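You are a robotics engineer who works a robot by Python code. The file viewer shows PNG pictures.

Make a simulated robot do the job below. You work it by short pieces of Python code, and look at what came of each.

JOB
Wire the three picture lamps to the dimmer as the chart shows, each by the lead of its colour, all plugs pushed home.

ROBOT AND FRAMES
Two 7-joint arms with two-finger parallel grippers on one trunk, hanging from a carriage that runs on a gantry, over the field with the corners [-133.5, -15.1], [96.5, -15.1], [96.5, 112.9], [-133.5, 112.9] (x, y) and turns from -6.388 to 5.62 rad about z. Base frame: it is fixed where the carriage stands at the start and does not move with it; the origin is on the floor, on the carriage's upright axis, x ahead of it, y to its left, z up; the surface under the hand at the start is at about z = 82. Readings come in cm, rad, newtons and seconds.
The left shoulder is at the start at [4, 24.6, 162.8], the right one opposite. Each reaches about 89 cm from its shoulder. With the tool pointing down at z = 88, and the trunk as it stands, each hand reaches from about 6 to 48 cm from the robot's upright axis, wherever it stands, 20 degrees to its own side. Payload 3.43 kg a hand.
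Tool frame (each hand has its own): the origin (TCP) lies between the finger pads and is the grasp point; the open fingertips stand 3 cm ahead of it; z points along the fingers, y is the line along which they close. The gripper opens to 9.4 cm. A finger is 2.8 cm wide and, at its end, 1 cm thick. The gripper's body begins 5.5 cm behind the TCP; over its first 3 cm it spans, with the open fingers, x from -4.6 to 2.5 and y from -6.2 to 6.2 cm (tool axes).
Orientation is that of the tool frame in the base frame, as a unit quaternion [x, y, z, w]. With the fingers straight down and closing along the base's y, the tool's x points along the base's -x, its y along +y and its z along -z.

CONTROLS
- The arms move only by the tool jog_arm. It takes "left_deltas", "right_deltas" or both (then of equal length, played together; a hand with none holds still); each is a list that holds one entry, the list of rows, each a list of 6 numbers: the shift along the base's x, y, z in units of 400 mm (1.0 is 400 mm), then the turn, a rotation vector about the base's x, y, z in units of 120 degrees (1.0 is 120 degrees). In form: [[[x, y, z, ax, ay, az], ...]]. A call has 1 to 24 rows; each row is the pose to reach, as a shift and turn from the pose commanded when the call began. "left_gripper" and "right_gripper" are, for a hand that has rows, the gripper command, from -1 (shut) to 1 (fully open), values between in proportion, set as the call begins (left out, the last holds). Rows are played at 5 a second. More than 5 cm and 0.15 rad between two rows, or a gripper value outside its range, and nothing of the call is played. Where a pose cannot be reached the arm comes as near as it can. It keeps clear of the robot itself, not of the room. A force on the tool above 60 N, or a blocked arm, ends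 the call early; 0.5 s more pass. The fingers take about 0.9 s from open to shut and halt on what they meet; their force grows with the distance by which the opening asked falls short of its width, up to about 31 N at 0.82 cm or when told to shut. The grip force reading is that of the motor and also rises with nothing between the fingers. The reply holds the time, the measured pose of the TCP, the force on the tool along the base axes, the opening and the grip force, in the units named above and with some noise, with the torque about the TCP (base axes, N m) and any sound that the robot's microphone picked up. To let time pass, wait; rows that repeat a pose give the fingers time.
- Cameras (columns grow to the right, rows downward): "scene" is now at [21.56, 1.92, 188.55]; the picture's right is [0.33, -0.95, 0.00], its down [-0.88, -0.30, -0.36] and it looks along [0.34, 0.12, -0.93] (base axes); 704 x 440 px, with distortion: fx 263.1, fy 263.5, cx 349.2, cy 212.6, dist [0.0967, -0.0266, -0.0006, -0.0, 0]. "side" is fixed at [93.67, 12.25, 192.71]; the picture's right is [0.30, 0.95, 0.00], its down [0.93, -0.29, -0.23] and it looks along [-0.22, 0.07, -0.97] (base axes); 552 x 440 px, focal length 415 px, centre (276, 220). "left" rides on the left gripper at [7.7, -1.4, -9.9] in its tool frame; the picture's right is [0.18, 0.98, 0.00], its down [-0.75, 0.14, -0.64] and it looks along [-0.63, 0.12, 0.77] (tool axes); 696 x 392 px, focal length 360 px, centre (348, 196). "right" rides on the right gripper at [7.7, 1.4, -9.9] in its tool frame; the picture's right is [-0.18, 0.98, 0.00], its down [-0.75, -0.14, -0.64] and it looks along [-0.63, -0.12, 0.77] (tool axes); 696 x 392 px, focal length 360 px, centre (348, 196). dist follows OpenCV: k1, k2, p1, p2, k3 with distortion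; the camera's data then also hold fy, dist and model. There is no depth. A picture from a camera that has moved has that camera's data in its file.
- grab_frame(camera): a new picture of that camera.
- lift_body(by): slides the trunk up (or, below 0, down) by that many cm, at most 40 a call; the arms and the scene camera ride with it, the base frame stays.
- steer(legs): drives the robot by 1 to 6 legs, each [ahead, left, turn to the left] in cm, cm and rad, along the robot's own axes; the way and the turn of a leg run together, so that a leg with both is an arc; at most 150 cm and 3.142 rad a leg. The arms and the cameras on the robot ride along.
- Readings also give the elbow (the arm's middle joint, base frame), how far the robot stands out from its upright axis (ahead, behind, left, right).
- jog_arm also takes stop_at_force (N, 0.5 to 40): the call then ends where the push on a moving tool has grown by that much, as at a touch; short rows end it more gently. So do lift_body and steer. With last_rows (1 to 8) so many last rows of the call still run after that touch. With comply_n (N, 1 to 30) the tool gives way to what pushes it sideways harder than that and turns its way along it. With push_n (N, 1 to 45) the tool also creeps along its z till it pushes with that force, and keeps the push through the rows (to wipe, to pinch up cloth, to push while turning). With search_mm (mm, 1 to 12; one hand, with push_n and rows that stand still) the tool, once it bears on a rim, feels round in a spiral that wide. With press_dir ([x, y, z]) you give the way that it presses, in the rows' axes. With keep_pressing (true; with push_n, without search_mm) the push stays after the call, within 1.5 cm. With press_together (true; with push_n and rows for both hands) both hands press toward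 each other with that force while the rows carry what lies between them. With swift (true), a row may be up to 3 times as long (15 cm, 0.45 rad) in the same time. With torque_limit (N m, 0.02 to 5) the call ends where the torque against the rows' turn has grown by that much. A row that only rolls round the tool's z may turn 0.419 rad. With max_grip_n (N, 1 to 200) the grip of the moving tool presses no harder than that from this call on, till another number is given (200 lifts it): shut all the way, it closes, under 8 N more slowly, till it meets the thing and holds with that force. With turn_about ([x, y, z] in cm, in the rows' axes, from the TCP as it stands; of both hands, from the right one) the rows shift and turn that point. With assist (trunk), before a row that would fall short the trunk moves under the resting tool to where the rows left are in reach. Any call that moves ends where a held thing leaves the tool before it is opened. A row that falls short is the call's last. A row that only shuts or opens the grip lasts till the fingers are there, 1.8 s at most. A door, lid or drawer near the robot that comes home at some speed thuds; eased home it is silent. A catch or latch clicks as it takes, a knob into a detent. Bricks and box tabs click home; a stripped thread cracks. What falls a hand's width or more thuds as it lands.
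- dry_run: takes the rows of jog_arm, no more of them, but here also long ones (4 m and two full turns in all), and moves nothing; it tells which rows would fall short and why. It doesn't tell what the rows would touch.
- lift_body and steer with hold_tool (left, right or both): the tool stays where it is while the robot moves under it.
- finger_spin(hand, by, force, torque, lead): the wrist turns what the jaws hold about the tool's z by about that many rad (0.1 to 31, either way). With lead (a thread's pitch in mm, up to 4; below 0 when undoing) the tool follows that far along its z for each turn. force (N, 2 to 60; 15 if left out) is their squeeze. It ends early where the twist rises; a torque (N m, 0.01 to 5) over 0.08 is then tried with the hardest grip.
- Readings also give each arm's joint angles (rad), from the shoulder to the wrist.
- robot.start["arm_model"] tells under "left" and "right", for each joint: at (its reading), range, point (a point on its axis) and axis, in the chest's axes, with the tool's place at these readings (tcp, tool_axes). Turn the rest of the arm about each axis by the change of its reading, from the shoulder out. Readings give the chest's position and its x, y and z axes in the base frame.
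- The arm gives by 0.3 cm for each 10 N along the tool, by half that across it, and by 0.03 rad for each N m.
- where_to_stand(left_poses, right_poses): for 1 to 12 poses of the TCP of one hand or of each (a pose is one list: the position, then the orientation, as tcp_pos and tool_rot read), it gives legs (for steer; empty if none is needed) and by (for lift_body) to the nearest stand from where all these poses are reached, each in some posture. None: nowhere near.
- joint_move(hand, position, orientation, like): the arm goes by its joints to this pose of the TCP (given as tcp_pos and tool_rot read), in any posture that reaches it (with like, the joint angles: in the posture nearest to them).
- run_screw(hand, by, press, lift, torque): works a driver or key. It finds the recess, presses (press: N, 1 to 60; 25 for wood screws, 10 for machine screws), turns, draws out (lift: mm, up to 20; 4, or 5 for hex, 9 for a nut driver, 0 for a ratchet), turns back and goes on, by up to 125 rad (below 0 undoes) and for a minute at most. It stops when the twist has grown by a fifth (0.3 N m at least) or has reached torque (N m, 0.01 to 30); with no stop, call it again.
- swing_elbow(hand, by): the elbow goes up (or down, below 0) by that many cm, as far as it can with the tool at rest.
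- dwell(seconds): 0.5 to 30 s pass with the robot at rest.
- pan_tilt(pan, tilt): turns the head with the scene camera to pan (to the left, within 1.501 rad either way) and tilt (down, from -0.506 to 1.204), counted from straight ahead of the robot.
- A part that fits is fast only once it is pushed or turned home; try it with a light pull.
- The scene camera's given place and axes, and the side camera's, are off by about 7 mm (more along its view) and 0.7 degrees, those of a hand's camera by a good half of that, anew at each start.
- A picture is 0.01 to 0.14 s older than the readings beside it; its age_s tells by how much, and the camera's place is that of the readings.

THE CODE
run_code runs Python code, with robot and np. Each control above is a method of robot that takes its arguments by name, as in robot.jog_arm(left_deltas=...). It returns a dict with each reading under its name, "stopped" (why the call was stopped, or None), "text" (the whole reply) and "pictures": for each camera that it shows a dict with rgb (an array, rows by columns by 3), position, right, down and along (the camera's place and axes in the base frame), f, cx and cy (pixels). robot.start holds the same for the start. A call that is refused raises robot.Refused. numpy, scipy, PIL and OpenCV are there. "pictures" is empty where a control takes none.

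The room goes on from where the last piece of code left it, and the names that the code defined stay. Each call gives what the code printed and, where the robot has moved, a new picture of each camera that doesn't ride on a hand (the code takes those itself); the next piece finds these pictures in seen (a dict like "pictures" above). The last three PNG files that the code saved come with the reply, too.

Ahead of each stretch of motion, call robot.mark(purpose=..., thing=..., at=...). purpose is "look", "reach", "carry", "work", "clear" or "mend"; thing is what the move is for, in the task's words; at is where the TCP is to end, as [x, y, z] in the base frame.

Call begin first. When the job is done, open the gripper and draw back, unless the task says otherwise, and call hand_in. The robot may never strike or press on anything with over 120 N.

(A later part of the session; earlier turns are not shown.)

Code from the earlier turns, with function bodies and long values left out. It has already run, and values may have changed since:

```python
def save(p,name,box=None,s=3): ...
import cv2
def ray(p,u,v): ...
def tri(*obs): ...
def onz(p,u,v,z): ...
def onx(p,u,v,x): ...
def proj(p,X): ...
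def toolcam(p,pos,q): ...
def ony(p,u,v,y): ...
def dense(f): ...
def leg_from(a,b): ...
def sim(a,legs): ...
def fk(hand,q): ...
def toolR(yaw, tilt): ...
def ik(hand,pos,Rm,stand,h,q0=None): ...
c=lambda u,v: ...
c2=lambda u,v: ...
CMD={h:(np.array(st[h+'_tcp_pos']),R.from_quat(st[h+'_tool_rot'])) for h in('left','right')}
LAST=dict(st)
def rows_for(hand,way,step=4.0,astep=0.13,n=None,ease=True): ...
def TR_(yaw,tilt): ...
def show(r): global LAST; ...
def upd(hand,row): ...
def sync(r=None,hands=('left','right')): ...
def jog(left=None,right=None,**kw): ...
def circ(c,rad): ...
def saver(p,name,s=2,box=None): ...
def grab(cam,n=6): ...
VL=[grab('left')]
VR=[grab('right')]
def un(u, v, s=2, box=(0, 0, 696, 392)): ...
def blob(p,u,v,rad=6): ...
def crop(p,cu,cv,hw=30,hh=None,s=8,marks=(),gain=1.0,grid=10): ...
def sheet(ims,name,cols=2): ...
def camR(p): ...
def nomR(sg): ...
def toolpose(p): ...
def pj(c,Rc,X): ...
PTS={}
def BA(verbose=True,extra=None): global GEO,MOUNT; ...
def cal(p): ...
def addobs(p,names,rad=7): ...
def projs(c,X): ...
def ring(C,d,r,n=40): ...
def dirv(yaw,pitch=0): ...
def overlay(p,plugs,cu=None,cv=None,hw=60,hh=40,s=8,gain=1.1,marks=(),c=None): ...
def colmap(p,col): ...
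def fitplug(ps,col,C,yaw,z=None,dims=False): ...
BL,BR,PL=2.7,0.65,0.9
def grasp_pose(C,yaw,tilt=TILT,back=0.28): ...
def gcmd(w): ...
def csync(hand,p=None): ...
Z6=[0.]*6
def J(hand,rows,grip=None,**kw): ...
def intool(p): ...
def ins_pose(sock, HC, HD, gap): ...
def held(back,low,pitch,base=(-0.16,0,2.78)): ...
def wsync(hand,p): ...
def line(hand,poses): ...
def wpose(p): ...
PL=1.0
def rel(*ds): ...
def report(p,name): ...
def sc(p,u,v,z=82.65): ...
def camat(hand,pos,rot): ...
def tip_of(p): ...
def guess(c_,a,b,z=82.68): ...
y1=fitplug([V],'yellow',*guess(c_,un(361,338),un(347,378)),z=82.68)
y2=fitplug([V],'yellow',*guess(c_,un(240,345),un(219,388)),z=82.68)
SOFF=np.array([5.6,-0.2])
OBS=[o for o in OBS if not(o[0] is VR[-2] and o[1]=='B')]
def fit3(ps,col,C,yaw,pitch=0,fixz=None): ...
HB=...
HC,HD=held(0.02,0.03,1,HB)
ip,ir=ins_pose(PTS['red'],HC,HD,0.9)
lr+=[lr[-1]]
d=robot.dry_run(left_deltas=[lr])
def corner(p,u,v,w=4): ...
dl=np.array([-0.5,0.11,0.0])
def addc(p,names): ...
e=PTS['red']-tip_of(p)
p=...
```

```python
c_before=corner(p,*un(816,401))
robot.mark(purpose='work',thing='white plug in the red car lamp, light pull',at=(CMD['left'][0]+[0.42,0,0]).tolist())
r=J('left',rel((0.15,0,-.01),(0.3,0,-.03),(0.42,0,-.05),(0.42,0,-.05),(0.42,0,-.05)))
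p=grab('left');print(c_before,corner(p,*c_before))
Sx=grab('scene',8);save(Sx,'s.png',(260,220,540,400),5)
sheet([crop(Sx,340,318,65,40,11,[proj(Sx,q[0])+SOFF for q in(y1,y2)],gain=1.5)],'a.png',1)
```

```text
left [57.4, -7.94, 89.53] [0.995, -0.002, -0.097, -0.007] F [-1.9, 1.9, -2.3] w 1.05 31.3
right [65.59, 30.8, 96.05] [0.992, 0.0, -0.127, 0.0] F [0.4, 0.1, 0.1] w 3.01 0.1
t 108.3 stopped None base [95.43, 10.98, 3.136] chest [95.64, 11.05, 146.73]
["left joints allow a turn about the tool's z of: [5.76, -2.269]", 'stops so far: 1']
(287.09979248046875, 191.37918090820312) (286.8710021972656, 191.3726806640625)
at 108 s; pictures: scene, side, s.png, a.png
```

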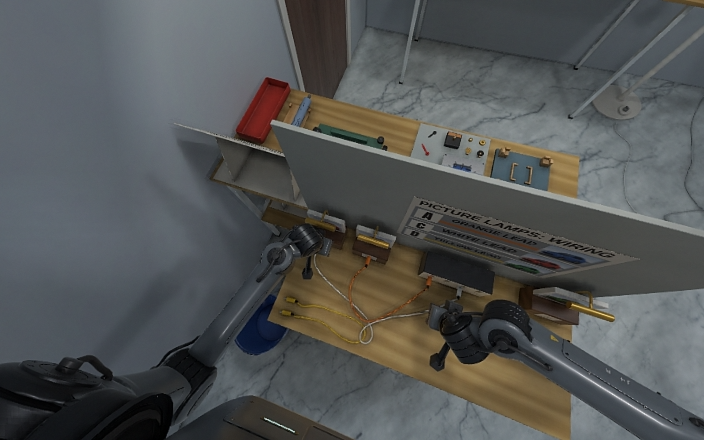

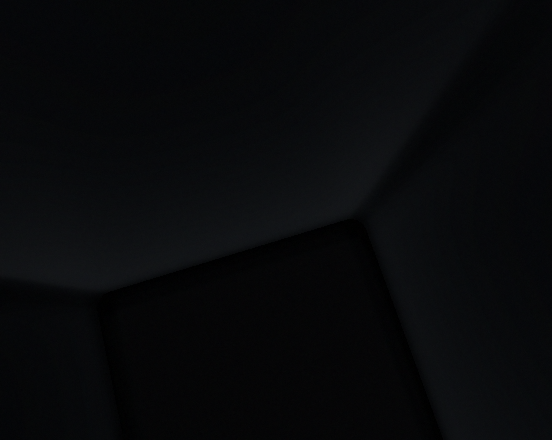

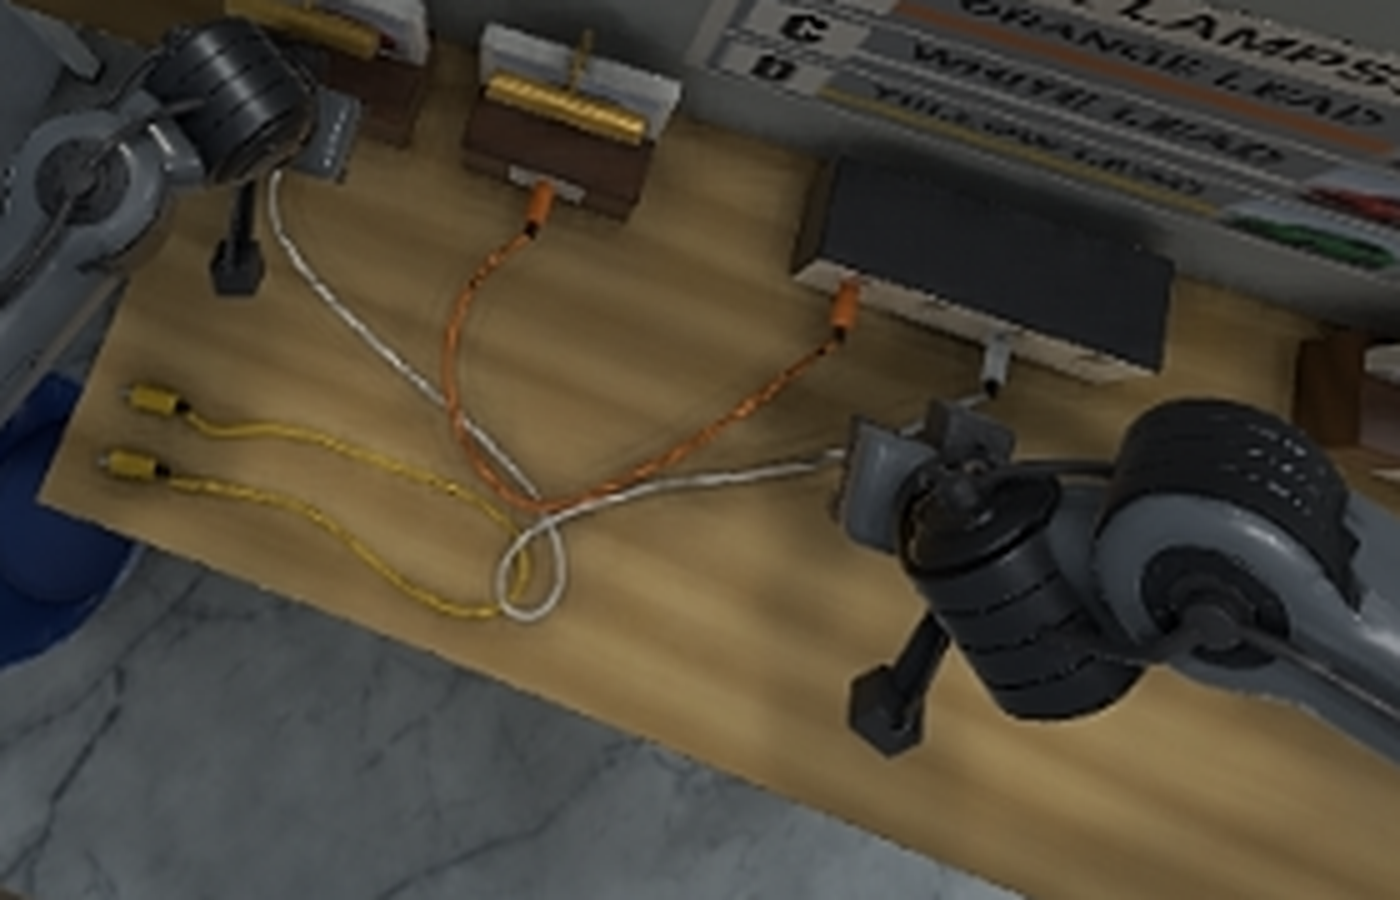

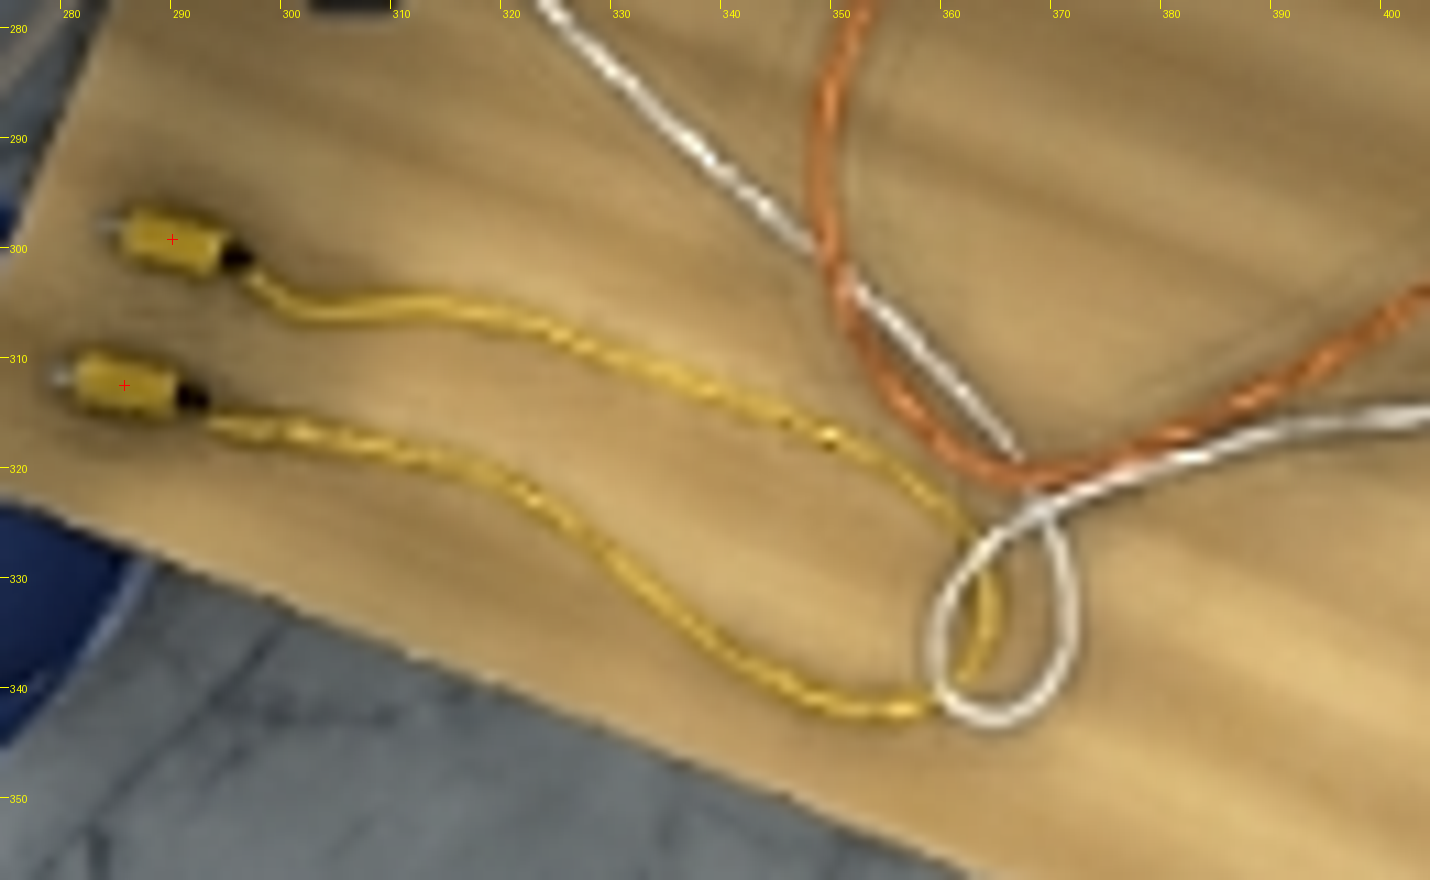

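```python
y1=(np.array([75.75,-12.1,82.68]),-1.49)
gp,gr=grasp_pose(*y1,tilt=16);pre=gp-0.5*dirv(y1[1])+[0,0,4.0]
CMD['right']=(np.array([65.68,30.75,95.9]),CMD['right'][1])
c0=CMD['left'][0]
lr=rows_for('left',[(c0+[1.2,0,2.6],CMD['left'][1]),((64,-13,95.5),TR_(np.pi,14)),((68,-27,97),TR_(np.pi,14))],step=3.2)
rr=[Z6]*2+rows_for('right',[((72,10,96),TR_(-2.1,15)),(pre,gr)],step=3.8,astep=0.115)
print(len(lr),len(rr));lr=lr+[lr[-1]]*(len(rr)-len(lr))
d=robot.dry_run(left_deltas=[lr],right_deltas=[rr+line('right',[(gp,gr)])][:0] or [rr]);print(d['text'])
d2=robot.dry_run(left_deltas=[lr+[lr[-1]]],right_deltas=[rr+line('right',[(gp,gr)])]);print(d2['text'])
if 'every row' in d['text'] and 'every row' in d2['text']:
    robot.mark(purpose='clear',thing='white plug in the red car lamp',at=[68,-27,97])
    r=J('left',[Z6],grip=gcmd(3.0))
    robot.mark(purpose='reach',thing='yellow lead, plug for the green car lamp',at=gp.tolist())
    r=jog(lr,rr);print(r['right_joint angles'],r['left_elbow'],r['right_elbow'])
    VL.append(grab('left'));VR.append(grab('right'));p=VR[-1];print(toolpose(p)[0],CMD['right'][0]);saver(p,'r.png');saver(VL[-1],'l.png')
    y1=fitplug([p],'yellow',*y1,z=82.68)
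    sheet([overlay(p,[(y1[0],dirv(y1[1]))],hw=50,hh=55,s=7),overlay(VL[-1],[(PTS['red']+[BL/2,0,0],dirv(np.pi))],hw=35,hh=35,s=11)],'a.png')
```

```text
9 18
every row is in reach
every row is in reach
left [57.58, -8.18, 89.54] [0.995, -0.002, -0.098, -0.007] F [-0.7, 0.0, -0.6] w 2.97 0.0
right [65.64, 30.76, 96.04] [0.992, 0.0, -0.127, 0.0] F [0.1, -0.2, 0.3] w 3.01 0.1
t 109.1 stopped None base [95.44, 10.97, 3.136] chest [95.67, 11.03, 146.74]
["left joints allow a turn about the tool's z of: [5.76, -2.269]", 'stops so far: 1']
left [67.8, -27.17, 97.27] [0.992, 0.0, -0.123, -0.001] F [0.0, 0.5, 0.4] w 2.97 0.0
right [75.41, -10.19, 89.25] [0.669, 0.729, -0.097, 0.106] F [0.6, 1.5, -0.2] w 3.01 0.0
t 114.0 stopped None base [95.43, 10.98, 3.136] chest [95.66, 11.05, 146.74]
["left joints allow a turn about the tool's z of: [4.712, -1.745]", "right joints allow a turn about the tool's z of: [2.967, -4.538]", 'stops so far: 1']
[0.796, -0.237, -1.902, 1.239, -0.845, -0.583, 1.18] [102.6, -35.82, 123.88] [69.42, 24.92, 123.72]
[ 75.38 -10.11  89.43] [ 75.62 -10.5   89.44]
fit [ 75.881 -12.134  -1.497] -0.53
at 114 s; pictures: scene, side, r.png, l.png, a.png
```

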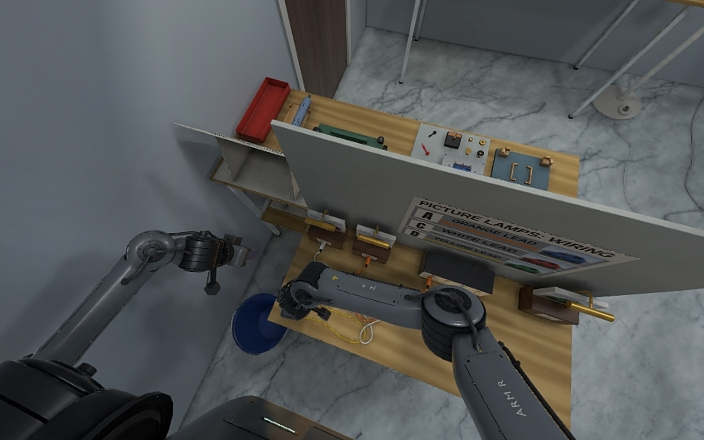

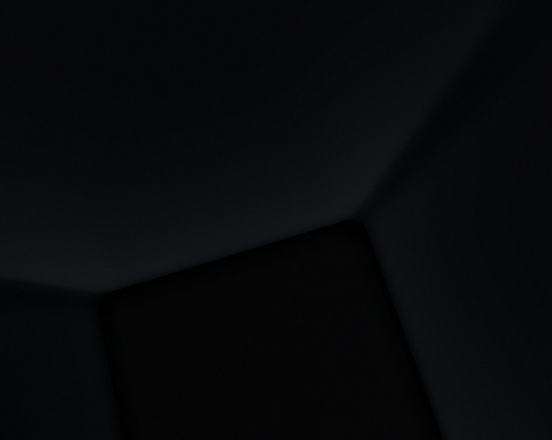

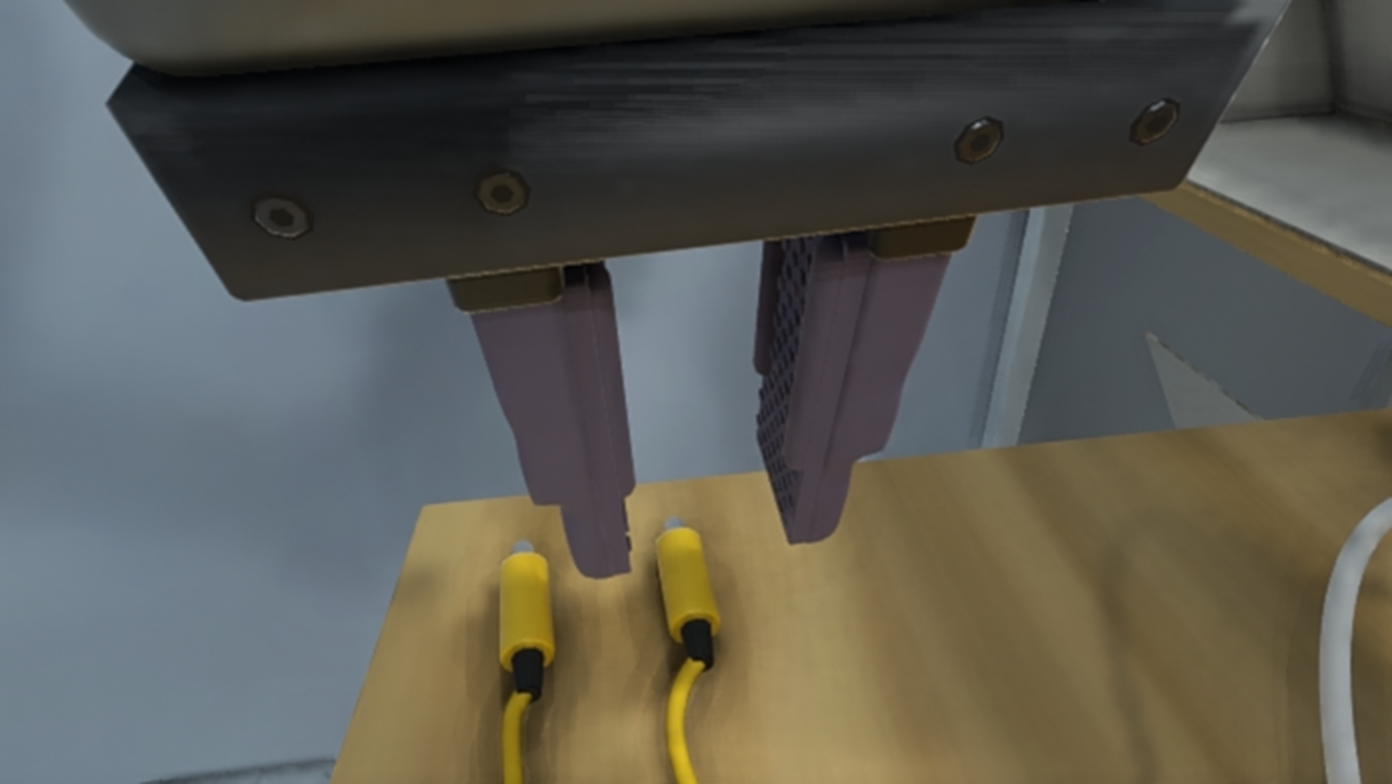

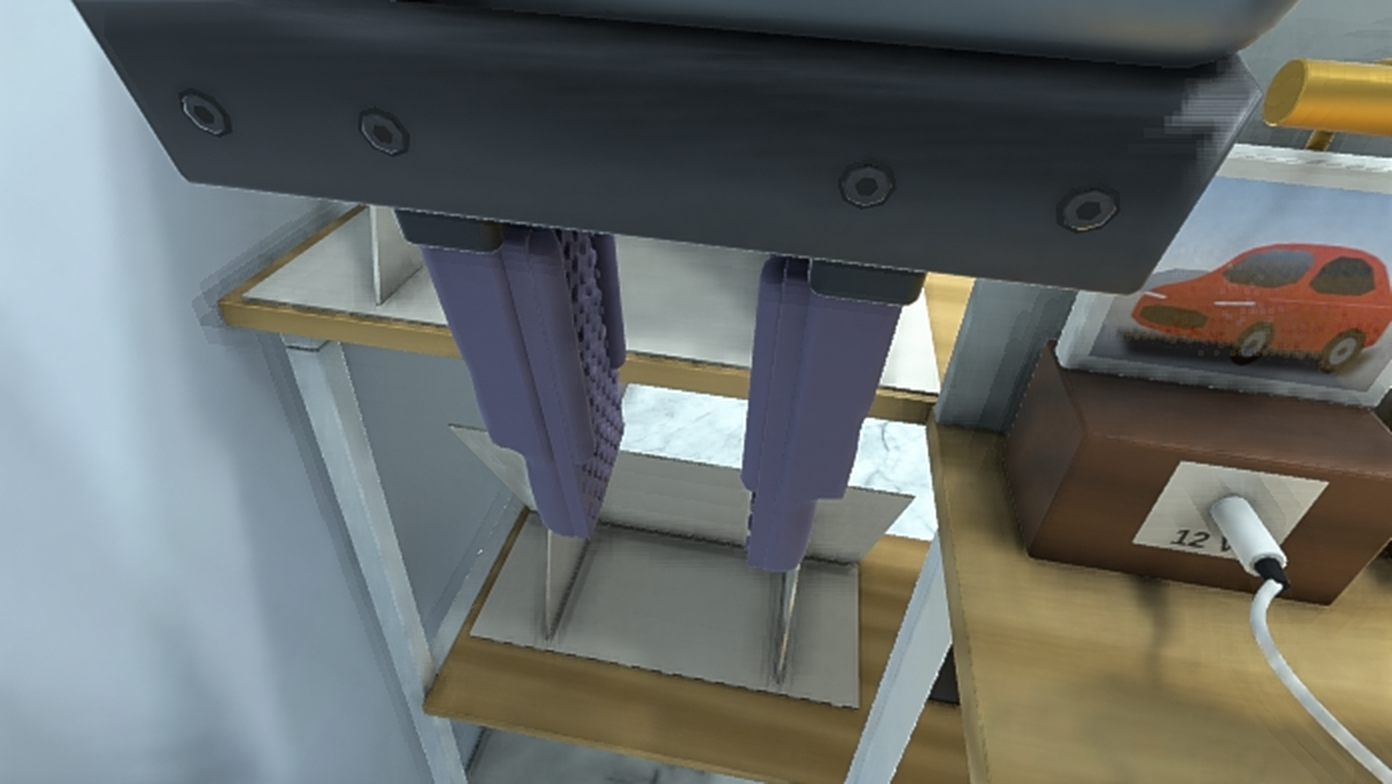

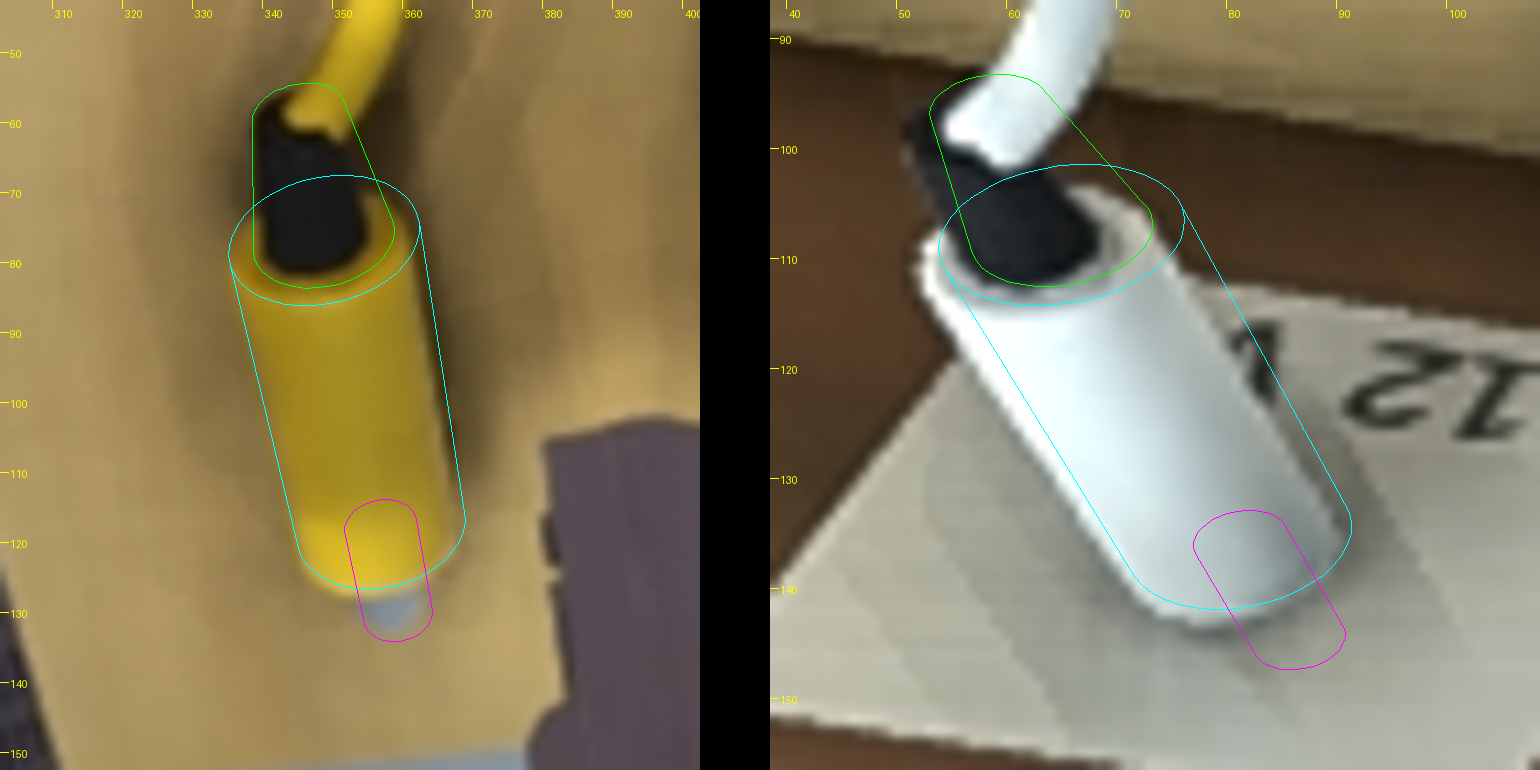

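```python
y1=(np.array([75.82,-12.15,82.68]),-1.495)
y2=fitplug([p],'yellow',*y2,z=82.68)
gp,gr=grasp_pose(*y1,tilt=16,back=0.33)
r=J('right',rows_for('right',[(gp+[0,0.1,1.6],gr),(gp,gr)],n=6),stop_at_force=5)
p=grab('right');ta=(toolpose(p)[0]+r['right_tcp_pos'])/2;print(ta,gp)
HB=toolpose(p)[1].T@(y1[0]-ta);print(HB)
if not r['stopped'] and abs(ta[2]-gp[2])<0.15 and abs(HB[1])<0.35 and -0.6<HB[0]<-0.15:
    r=J('right',[Z6],grip=-1)
    p=grab('right');t0,Rt=toolpose(p);print(t0,gp);G=p
    t0=(t0+np.array(r['right_tcp_pos'])+ta)/3
    HB=Rt.T@(y1[0]-t0);print(HB,Rt.T@dirv(y1[1]))
HB[1]=0
HC,HD=held(0,0,-1,HB)
overlay(p,[(HC,HD)],hw=60,hh=60,s=8,gain=1.3,c=intool(p)).save('a.png')
```

```text
fit [ 79.808 -11.819  -1.434] -0.5
left [67.8, -27.2, 97.28] [0.992, 0.0, -0.123, -0.001] F [-0.1, 0.0, -0.7] w 2.97 0.0
right [75.63, -11.04, 85.4] [0.673, 0.726, -0.098, 0.106] F [-0.7, 0.9, -0.3] w 3.01 0.1
t 116.2 stopped None base [95.43, 10.98, 3.136] chest [95.66, 11.04, 146.74]
["right joints allow a turn about the tool's z of: [0.873, -0.524]", 'stops so far: 1']
[ 75.67 -11.    85.46] [ 75.73 -11.    85.44]
[-0.3   0.06  2.99]
left [67.8, -27.2, 97.28] [0.992, 0.0, -0.123, -0.001] F [0.0, -0.2, -0.5] w 2.97 0.0
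right [75.65, -10.99, 85.4] [0.673, 0.726, -0.099, 0.107] F [-0.1, 0.4, 0.2] w 1.08 30.8
t 117.2 stopped None base [95.43, 10.97, 3.136] chest [95.66, 11.03, 146.74]
["right joints allow a turn about the tool's z of: [0.873, -0.524]", 'stops so far: 1']
[ 75.74 -10.92  85.52] [ 75.73 -11.    85.44]
[-0.34  0.04  3.  ] [-0.96  0.    0.29]
at 117 s; pictures: scene, side, a.png
```

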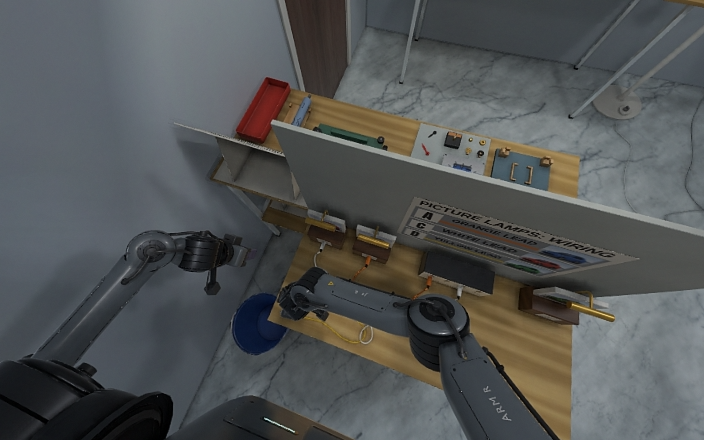

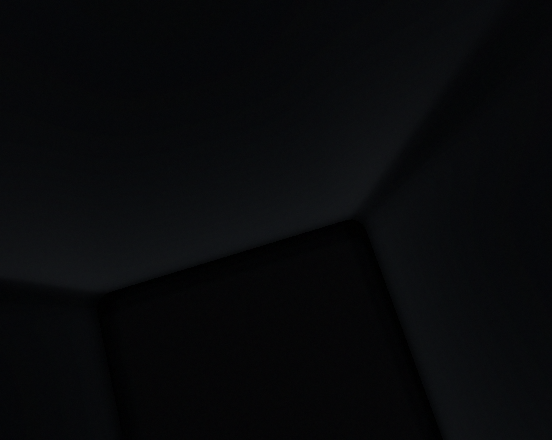

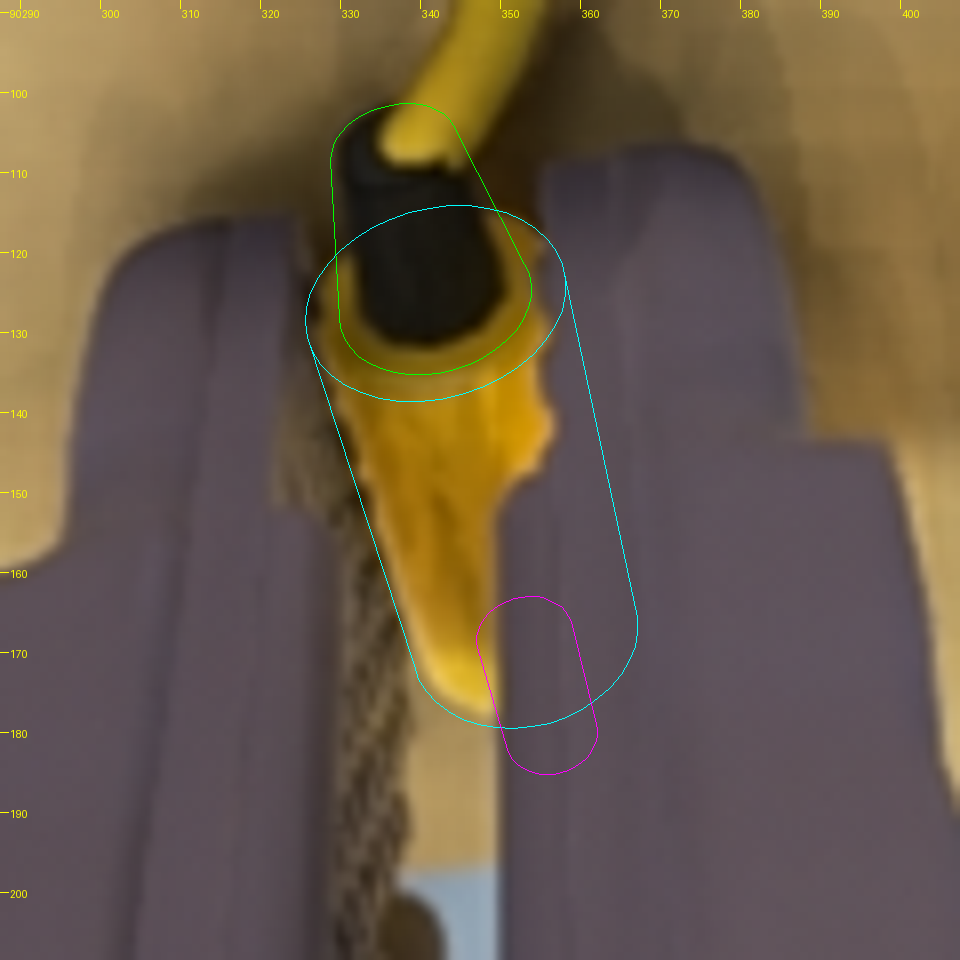

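```python
HRY=held(0.04,0.04,-1,HB)
rr=rows_for('right',[(gp+[-0.5,0,6],gr),((72,-7,99),TR_(-1.9,16)),((68,5,102),TR_(-2.6,16)),((67,14,101),TR_(np.pi,16))],step=3.0,astep=0.11)
print(len(rr));d=robot.dry_run(right_deltas=[rr]);print(d['text'])
if 'every row' in d['text']:
    robot.mark(purpose='carry',thing='yellow lead, plug to the green car lamp',at=[67,14,101])
    r=J('right',rr);print(r['right_elbow'])
    VR.append(grab('right'));saver(VR[-1],'r.png')
    Sx=grab('scene',8);save(Sx,'s.png',(260,220,540,400),5)
    sheet([crop(Sx,320,318,55,40,11,[proj(Sx,y2[0])+SOFF],gain=1.5)],'a.png',1)
```

```text
18
right hand would fall short: row 15, 16, 17, 18 (row 15: joint 5, 7 at its end (1 is at the shoulder); short by 1.9 cm and 0.122 rad; another posture of the arm reaches the last pose; with assist the robot looks for a place from which the rows are in reach)
at 117 s; pictures: scene, side
```

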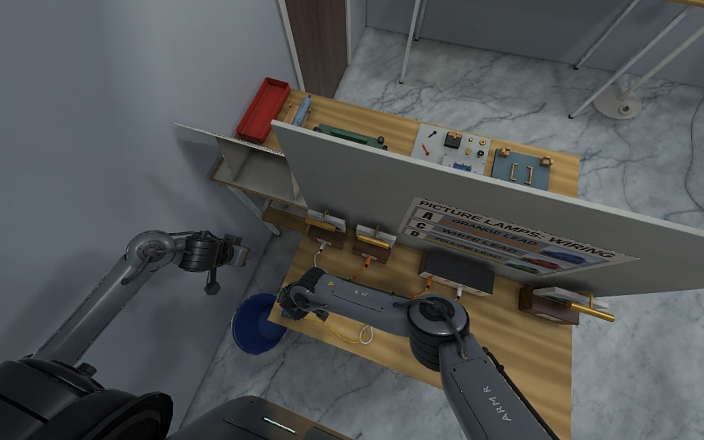

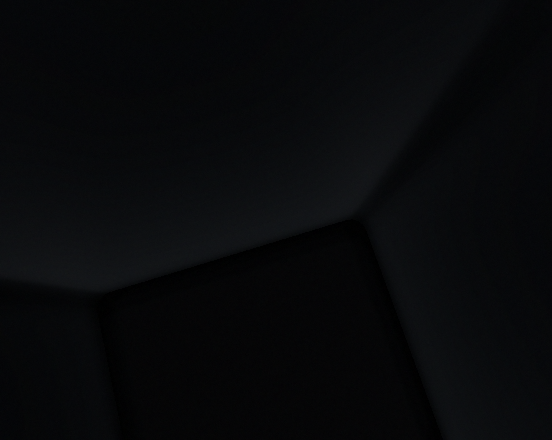

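```python
print(LAST['right_joint angles'],LAST['right_elbow'])
cands={
'a':[(gp+[-0.5,0,5],gr),((72,-5,96),TR_(-1.7,16)),((68,8,98),TR_(-2.2,16)),((67,16,98),TR_(np.pi,16))],
'b':[(gp+[-0.5,0,5],gr),((72,-5,96),TR_(-2.2,16)),((67,14,98),TR_(np.pi,16))],
'c':[(gp+[-0.5,0,5],gr),((72,-4,97),TR_(-1.6,16)),((67,14,100),TR_(-2.2,16))],
'd':[(gp+[-0.5,0,5],gr),((71,-5,95),TR_(-2.5,16)),((66,14,97),TR_(np.pi,16))],
'e':[(gp+[-0.5,0,5],gr),((71,-3,97),TR_(-1.6,16)),((66,12,99),TR_(-1.9,16)),((66,17,99),TR_(np.pi,16))],
}
for k,w in cands.items():
    rr=rows_for('right',w,step=3.0,astep=0.11);d=robot.dry_run(right_deltas=[rr]);print(k,len(rr),d['text'])
```

```text
[0.73, -0.29, -1.955, 1.072, -0.74, -0.536, 1.087] [71.24, 23.51, 122.45]
a 19 right hand would fall short: row 18, 19 (row 18: joint 5, 7 at its end (1 is at the shoulder); short by 0.2 cm and 0.07 rad; another posture of the arm reaches the last pose; with assist the robot looks for a place from which the rows are in reach)
b 18 every row is in reach
c 13 every row is in reach
d 19 every row is in reach
e 23 right hand would fall short: row 22, 23 (row 22: joint 5, 7 at its end (1 is at the shoulder); short by 0.2 cm and 0.052 rad; another posture of the arm reaches the last pose; with assist the robot looks for a place from which the rows are in reach)
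at 117 s; pictures: scene, side
```

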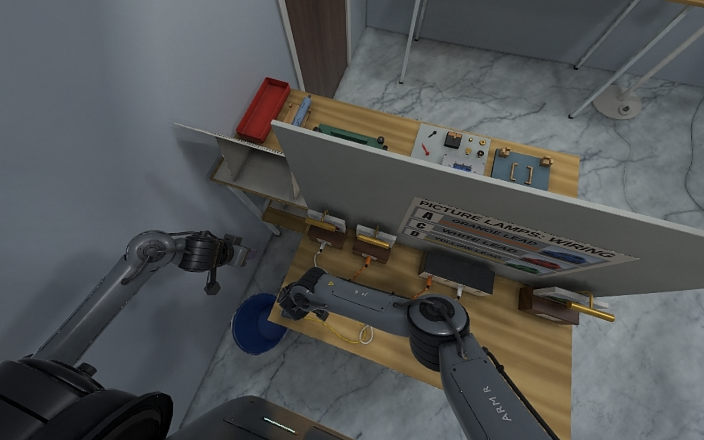

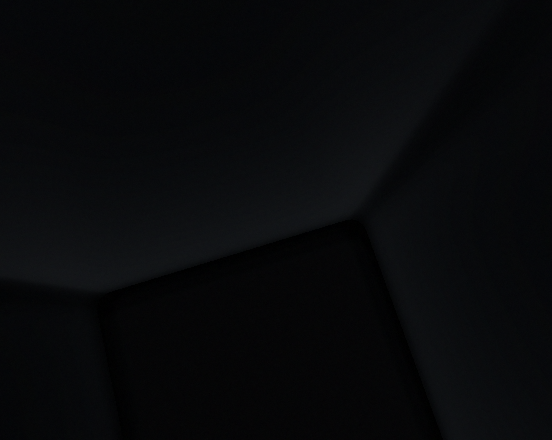

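```python
rr=rows_for('right',cands['b'],step=3.0,astep=0.11)
robot.mark(purpose='carry',thing='yellow lead, plug to the green car lamp',at=[67,14,98])
r=J('right',rr);print(r['right_elbow'],r['right_joint angles'])
VR.append(grab('right'));saver(VR[-1],'r.png')
Sx=grab('scene',8);save(Sx,'s.png',(260,220,540,400),5)
sheet([crop(Sx,320,318,55,40,11,[proj(Sx,y2[0])+SOFF],gain=1.5)],'a.png',1)
```

```text
left [67.8, -27.2, 97.28] [0.992, 0.0, -0.123, -0.001] F [0.3, -0.5, 0.6] w 2.97 0.1
right [67.05, 14.2, 98.02] [0.99, 0.001, -0.142, 0.001] F [0.2, 0.3, 0.0] w 1.08 30.8
t 121.8 stopped None base [95.43, 10.97, 3.136] chest [95.66, 11.03, 146.75]
["right joints allow a turn about the tool's z of: [2.793, -5.061]", 'stops so far: 1']
[89.46, 43.93, 113.9] [0.002, 0.316, -0.845, 2.005, -0.799, -1.587, 1.681]
at 122 s; pictures: scene, side, r.png, s.png, a.png
```

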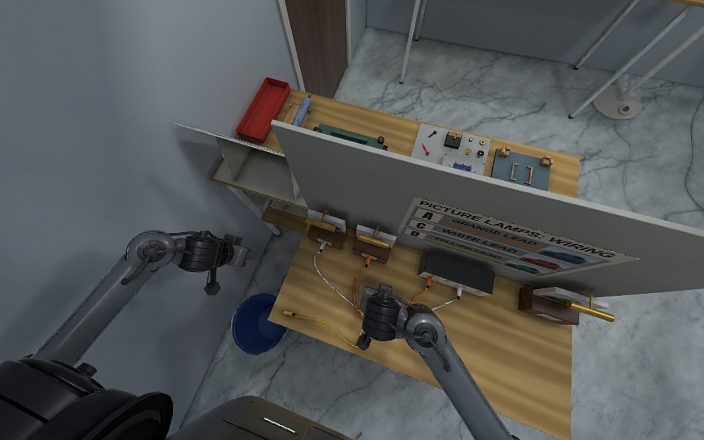

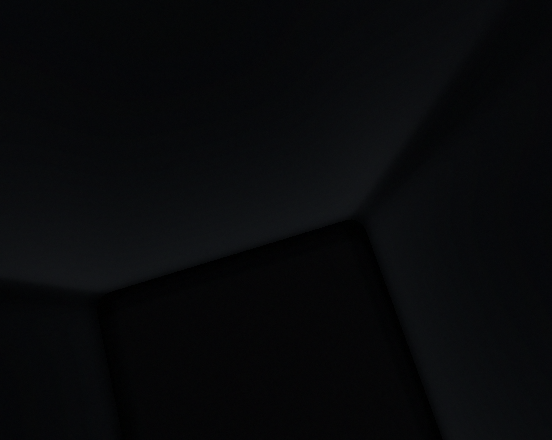

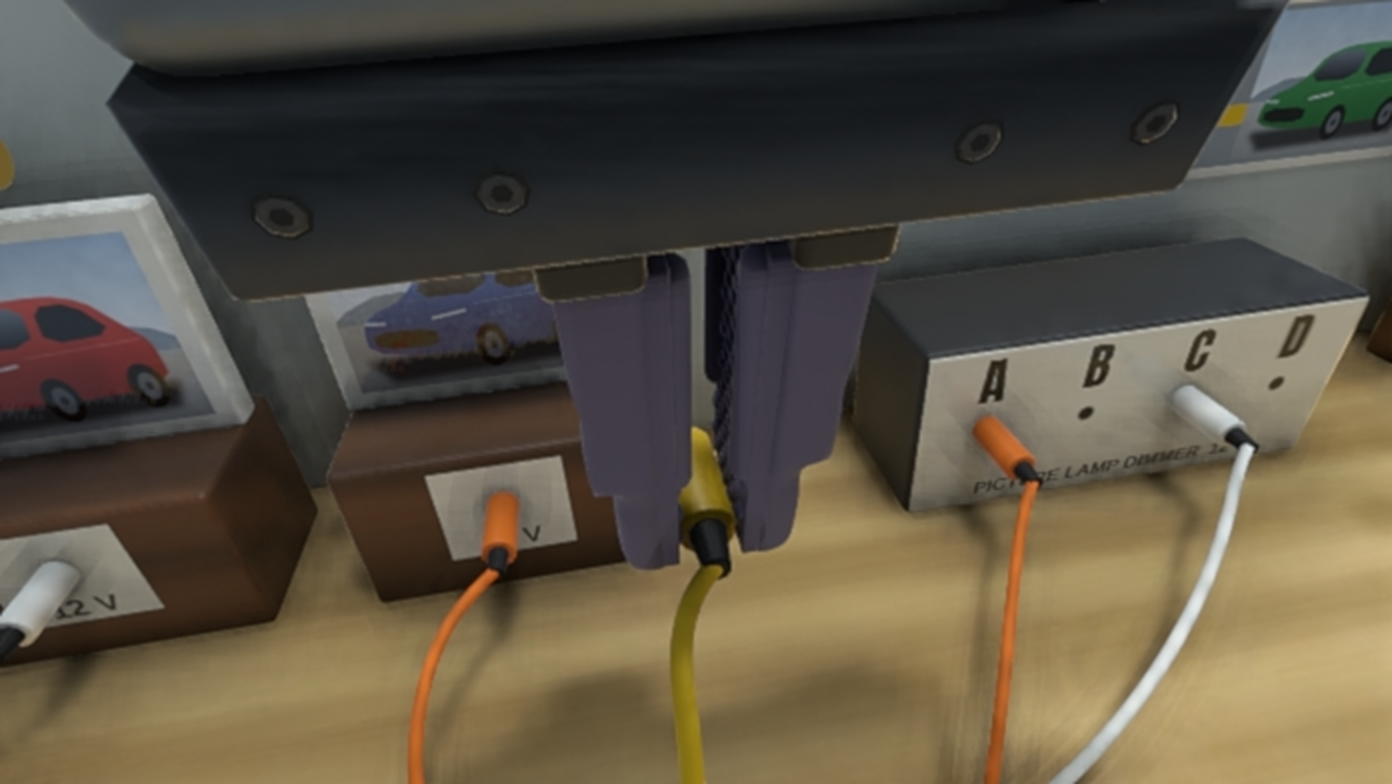

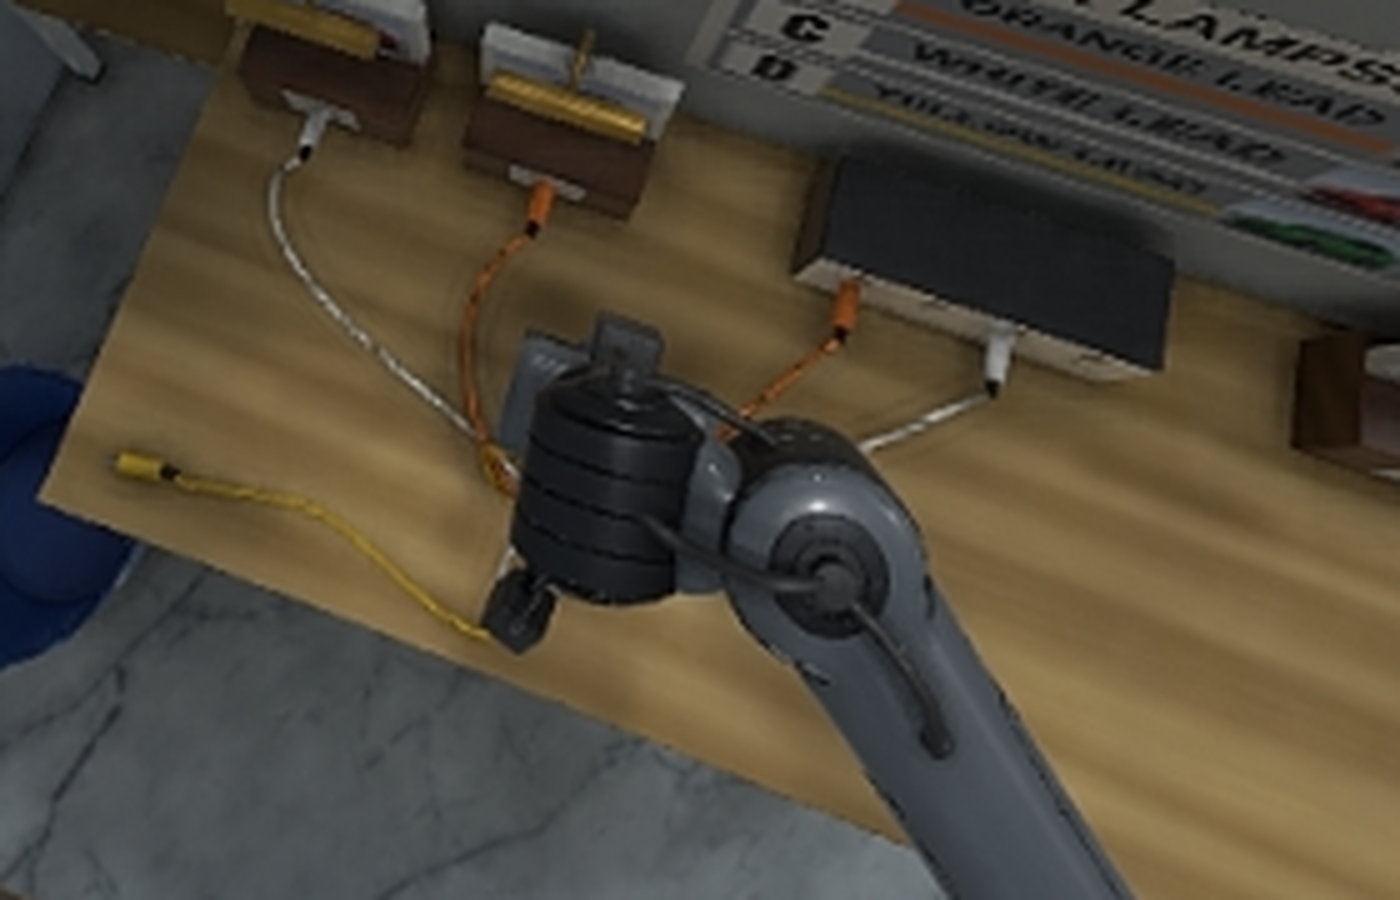

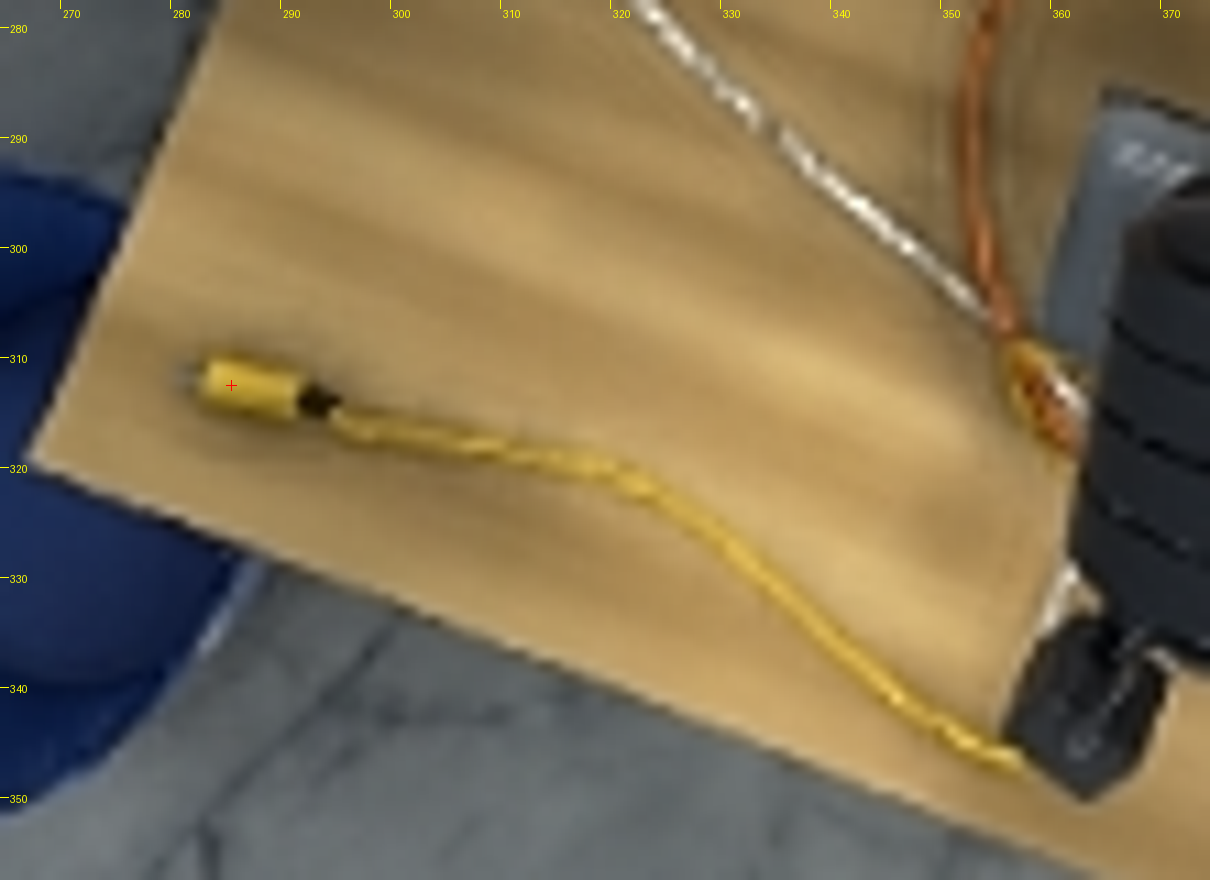

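```python
p=VR[-1];addobs(p,['B','D'],rad=7);BA(False)
sheet([overlay(p,[(PTS[n]+[BL/2,0,0],dirv(np.pi))],hw=32,hh=32,s=10) for n in('red','blue','A','C')],'v.png')
y2=(np.array([79.8,-11.3,82.68]),-1.48)
gp,gr=grasp_pose(*y2,tilt=14);pre=gp-0.5*dirv(y2[1])+[0,0,4.0]
CMD['left']=(np.array([67.82,-27.18,97.28]),CMD['left'][1])
lr=rows_for('left',[((76,-17,94.5),TR_(-2.1,14)),(pre,gr)],step=3.4,astep=0.115)
d=robot.dry_run(left_deltas=[lr+line('left',[(gp,gr)])]);print(len(lr),d['text'])
if 'every row' in d['text']:
    robot.mark(purpose='reach',thing='yellow lead, plug for dimmer D',at=gp.tolist())
    r=J('left',lr);print(r['left_joint angles'],r['left_elbow'])
    VL.append(grab('left'));p=VL[-1];print(toolpose(p)[0],CMD['left'][0]);saver(p,'l.png')
    y2=fitplug([p],'yellow',*y2,z=82.68)
    overlay(p,[(y2[0],dirv(y2[1]))],hw=60,hh=60,s=7).save('a.png')
```

```text
B pred [152.54 185.65] seen [152.53 184.87]
D pred [ 57.05 200.6 ] seen [ 57.32 199.82]
16 every row is in reach
left [79.61, -9.79, 89.1] [0.669, 0.732, -0.087, 0.093] F [0.2, 0.1, -0.1] w 2.97 0.0
right [66.98, 14.14, 97.86] [0.99, 0.002, -0.142, 0.001] F [0.9, 0.3, 0.0] w 1.08 31.2
t 125.7 stopped None base [95.43, 10.97, 3.136] chest [95.65, 11.02, 146.76]
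["left joints allow a turn about the tool's z of: [6.283, -1.396]", 'stops so far: 1']
[-0.374, 0.649, -0.813, 2.042, 0.103, -1.536, 2.538] [99.81, -32.14, 119.67]
[79.42 -9.96 89.2 ] [79.66 -9.8  89.42]
fit [ 79.841 -11.447  -1.431] -0.45
at 126 s; pictures: scene, side, v.png, l.png, a.png
```

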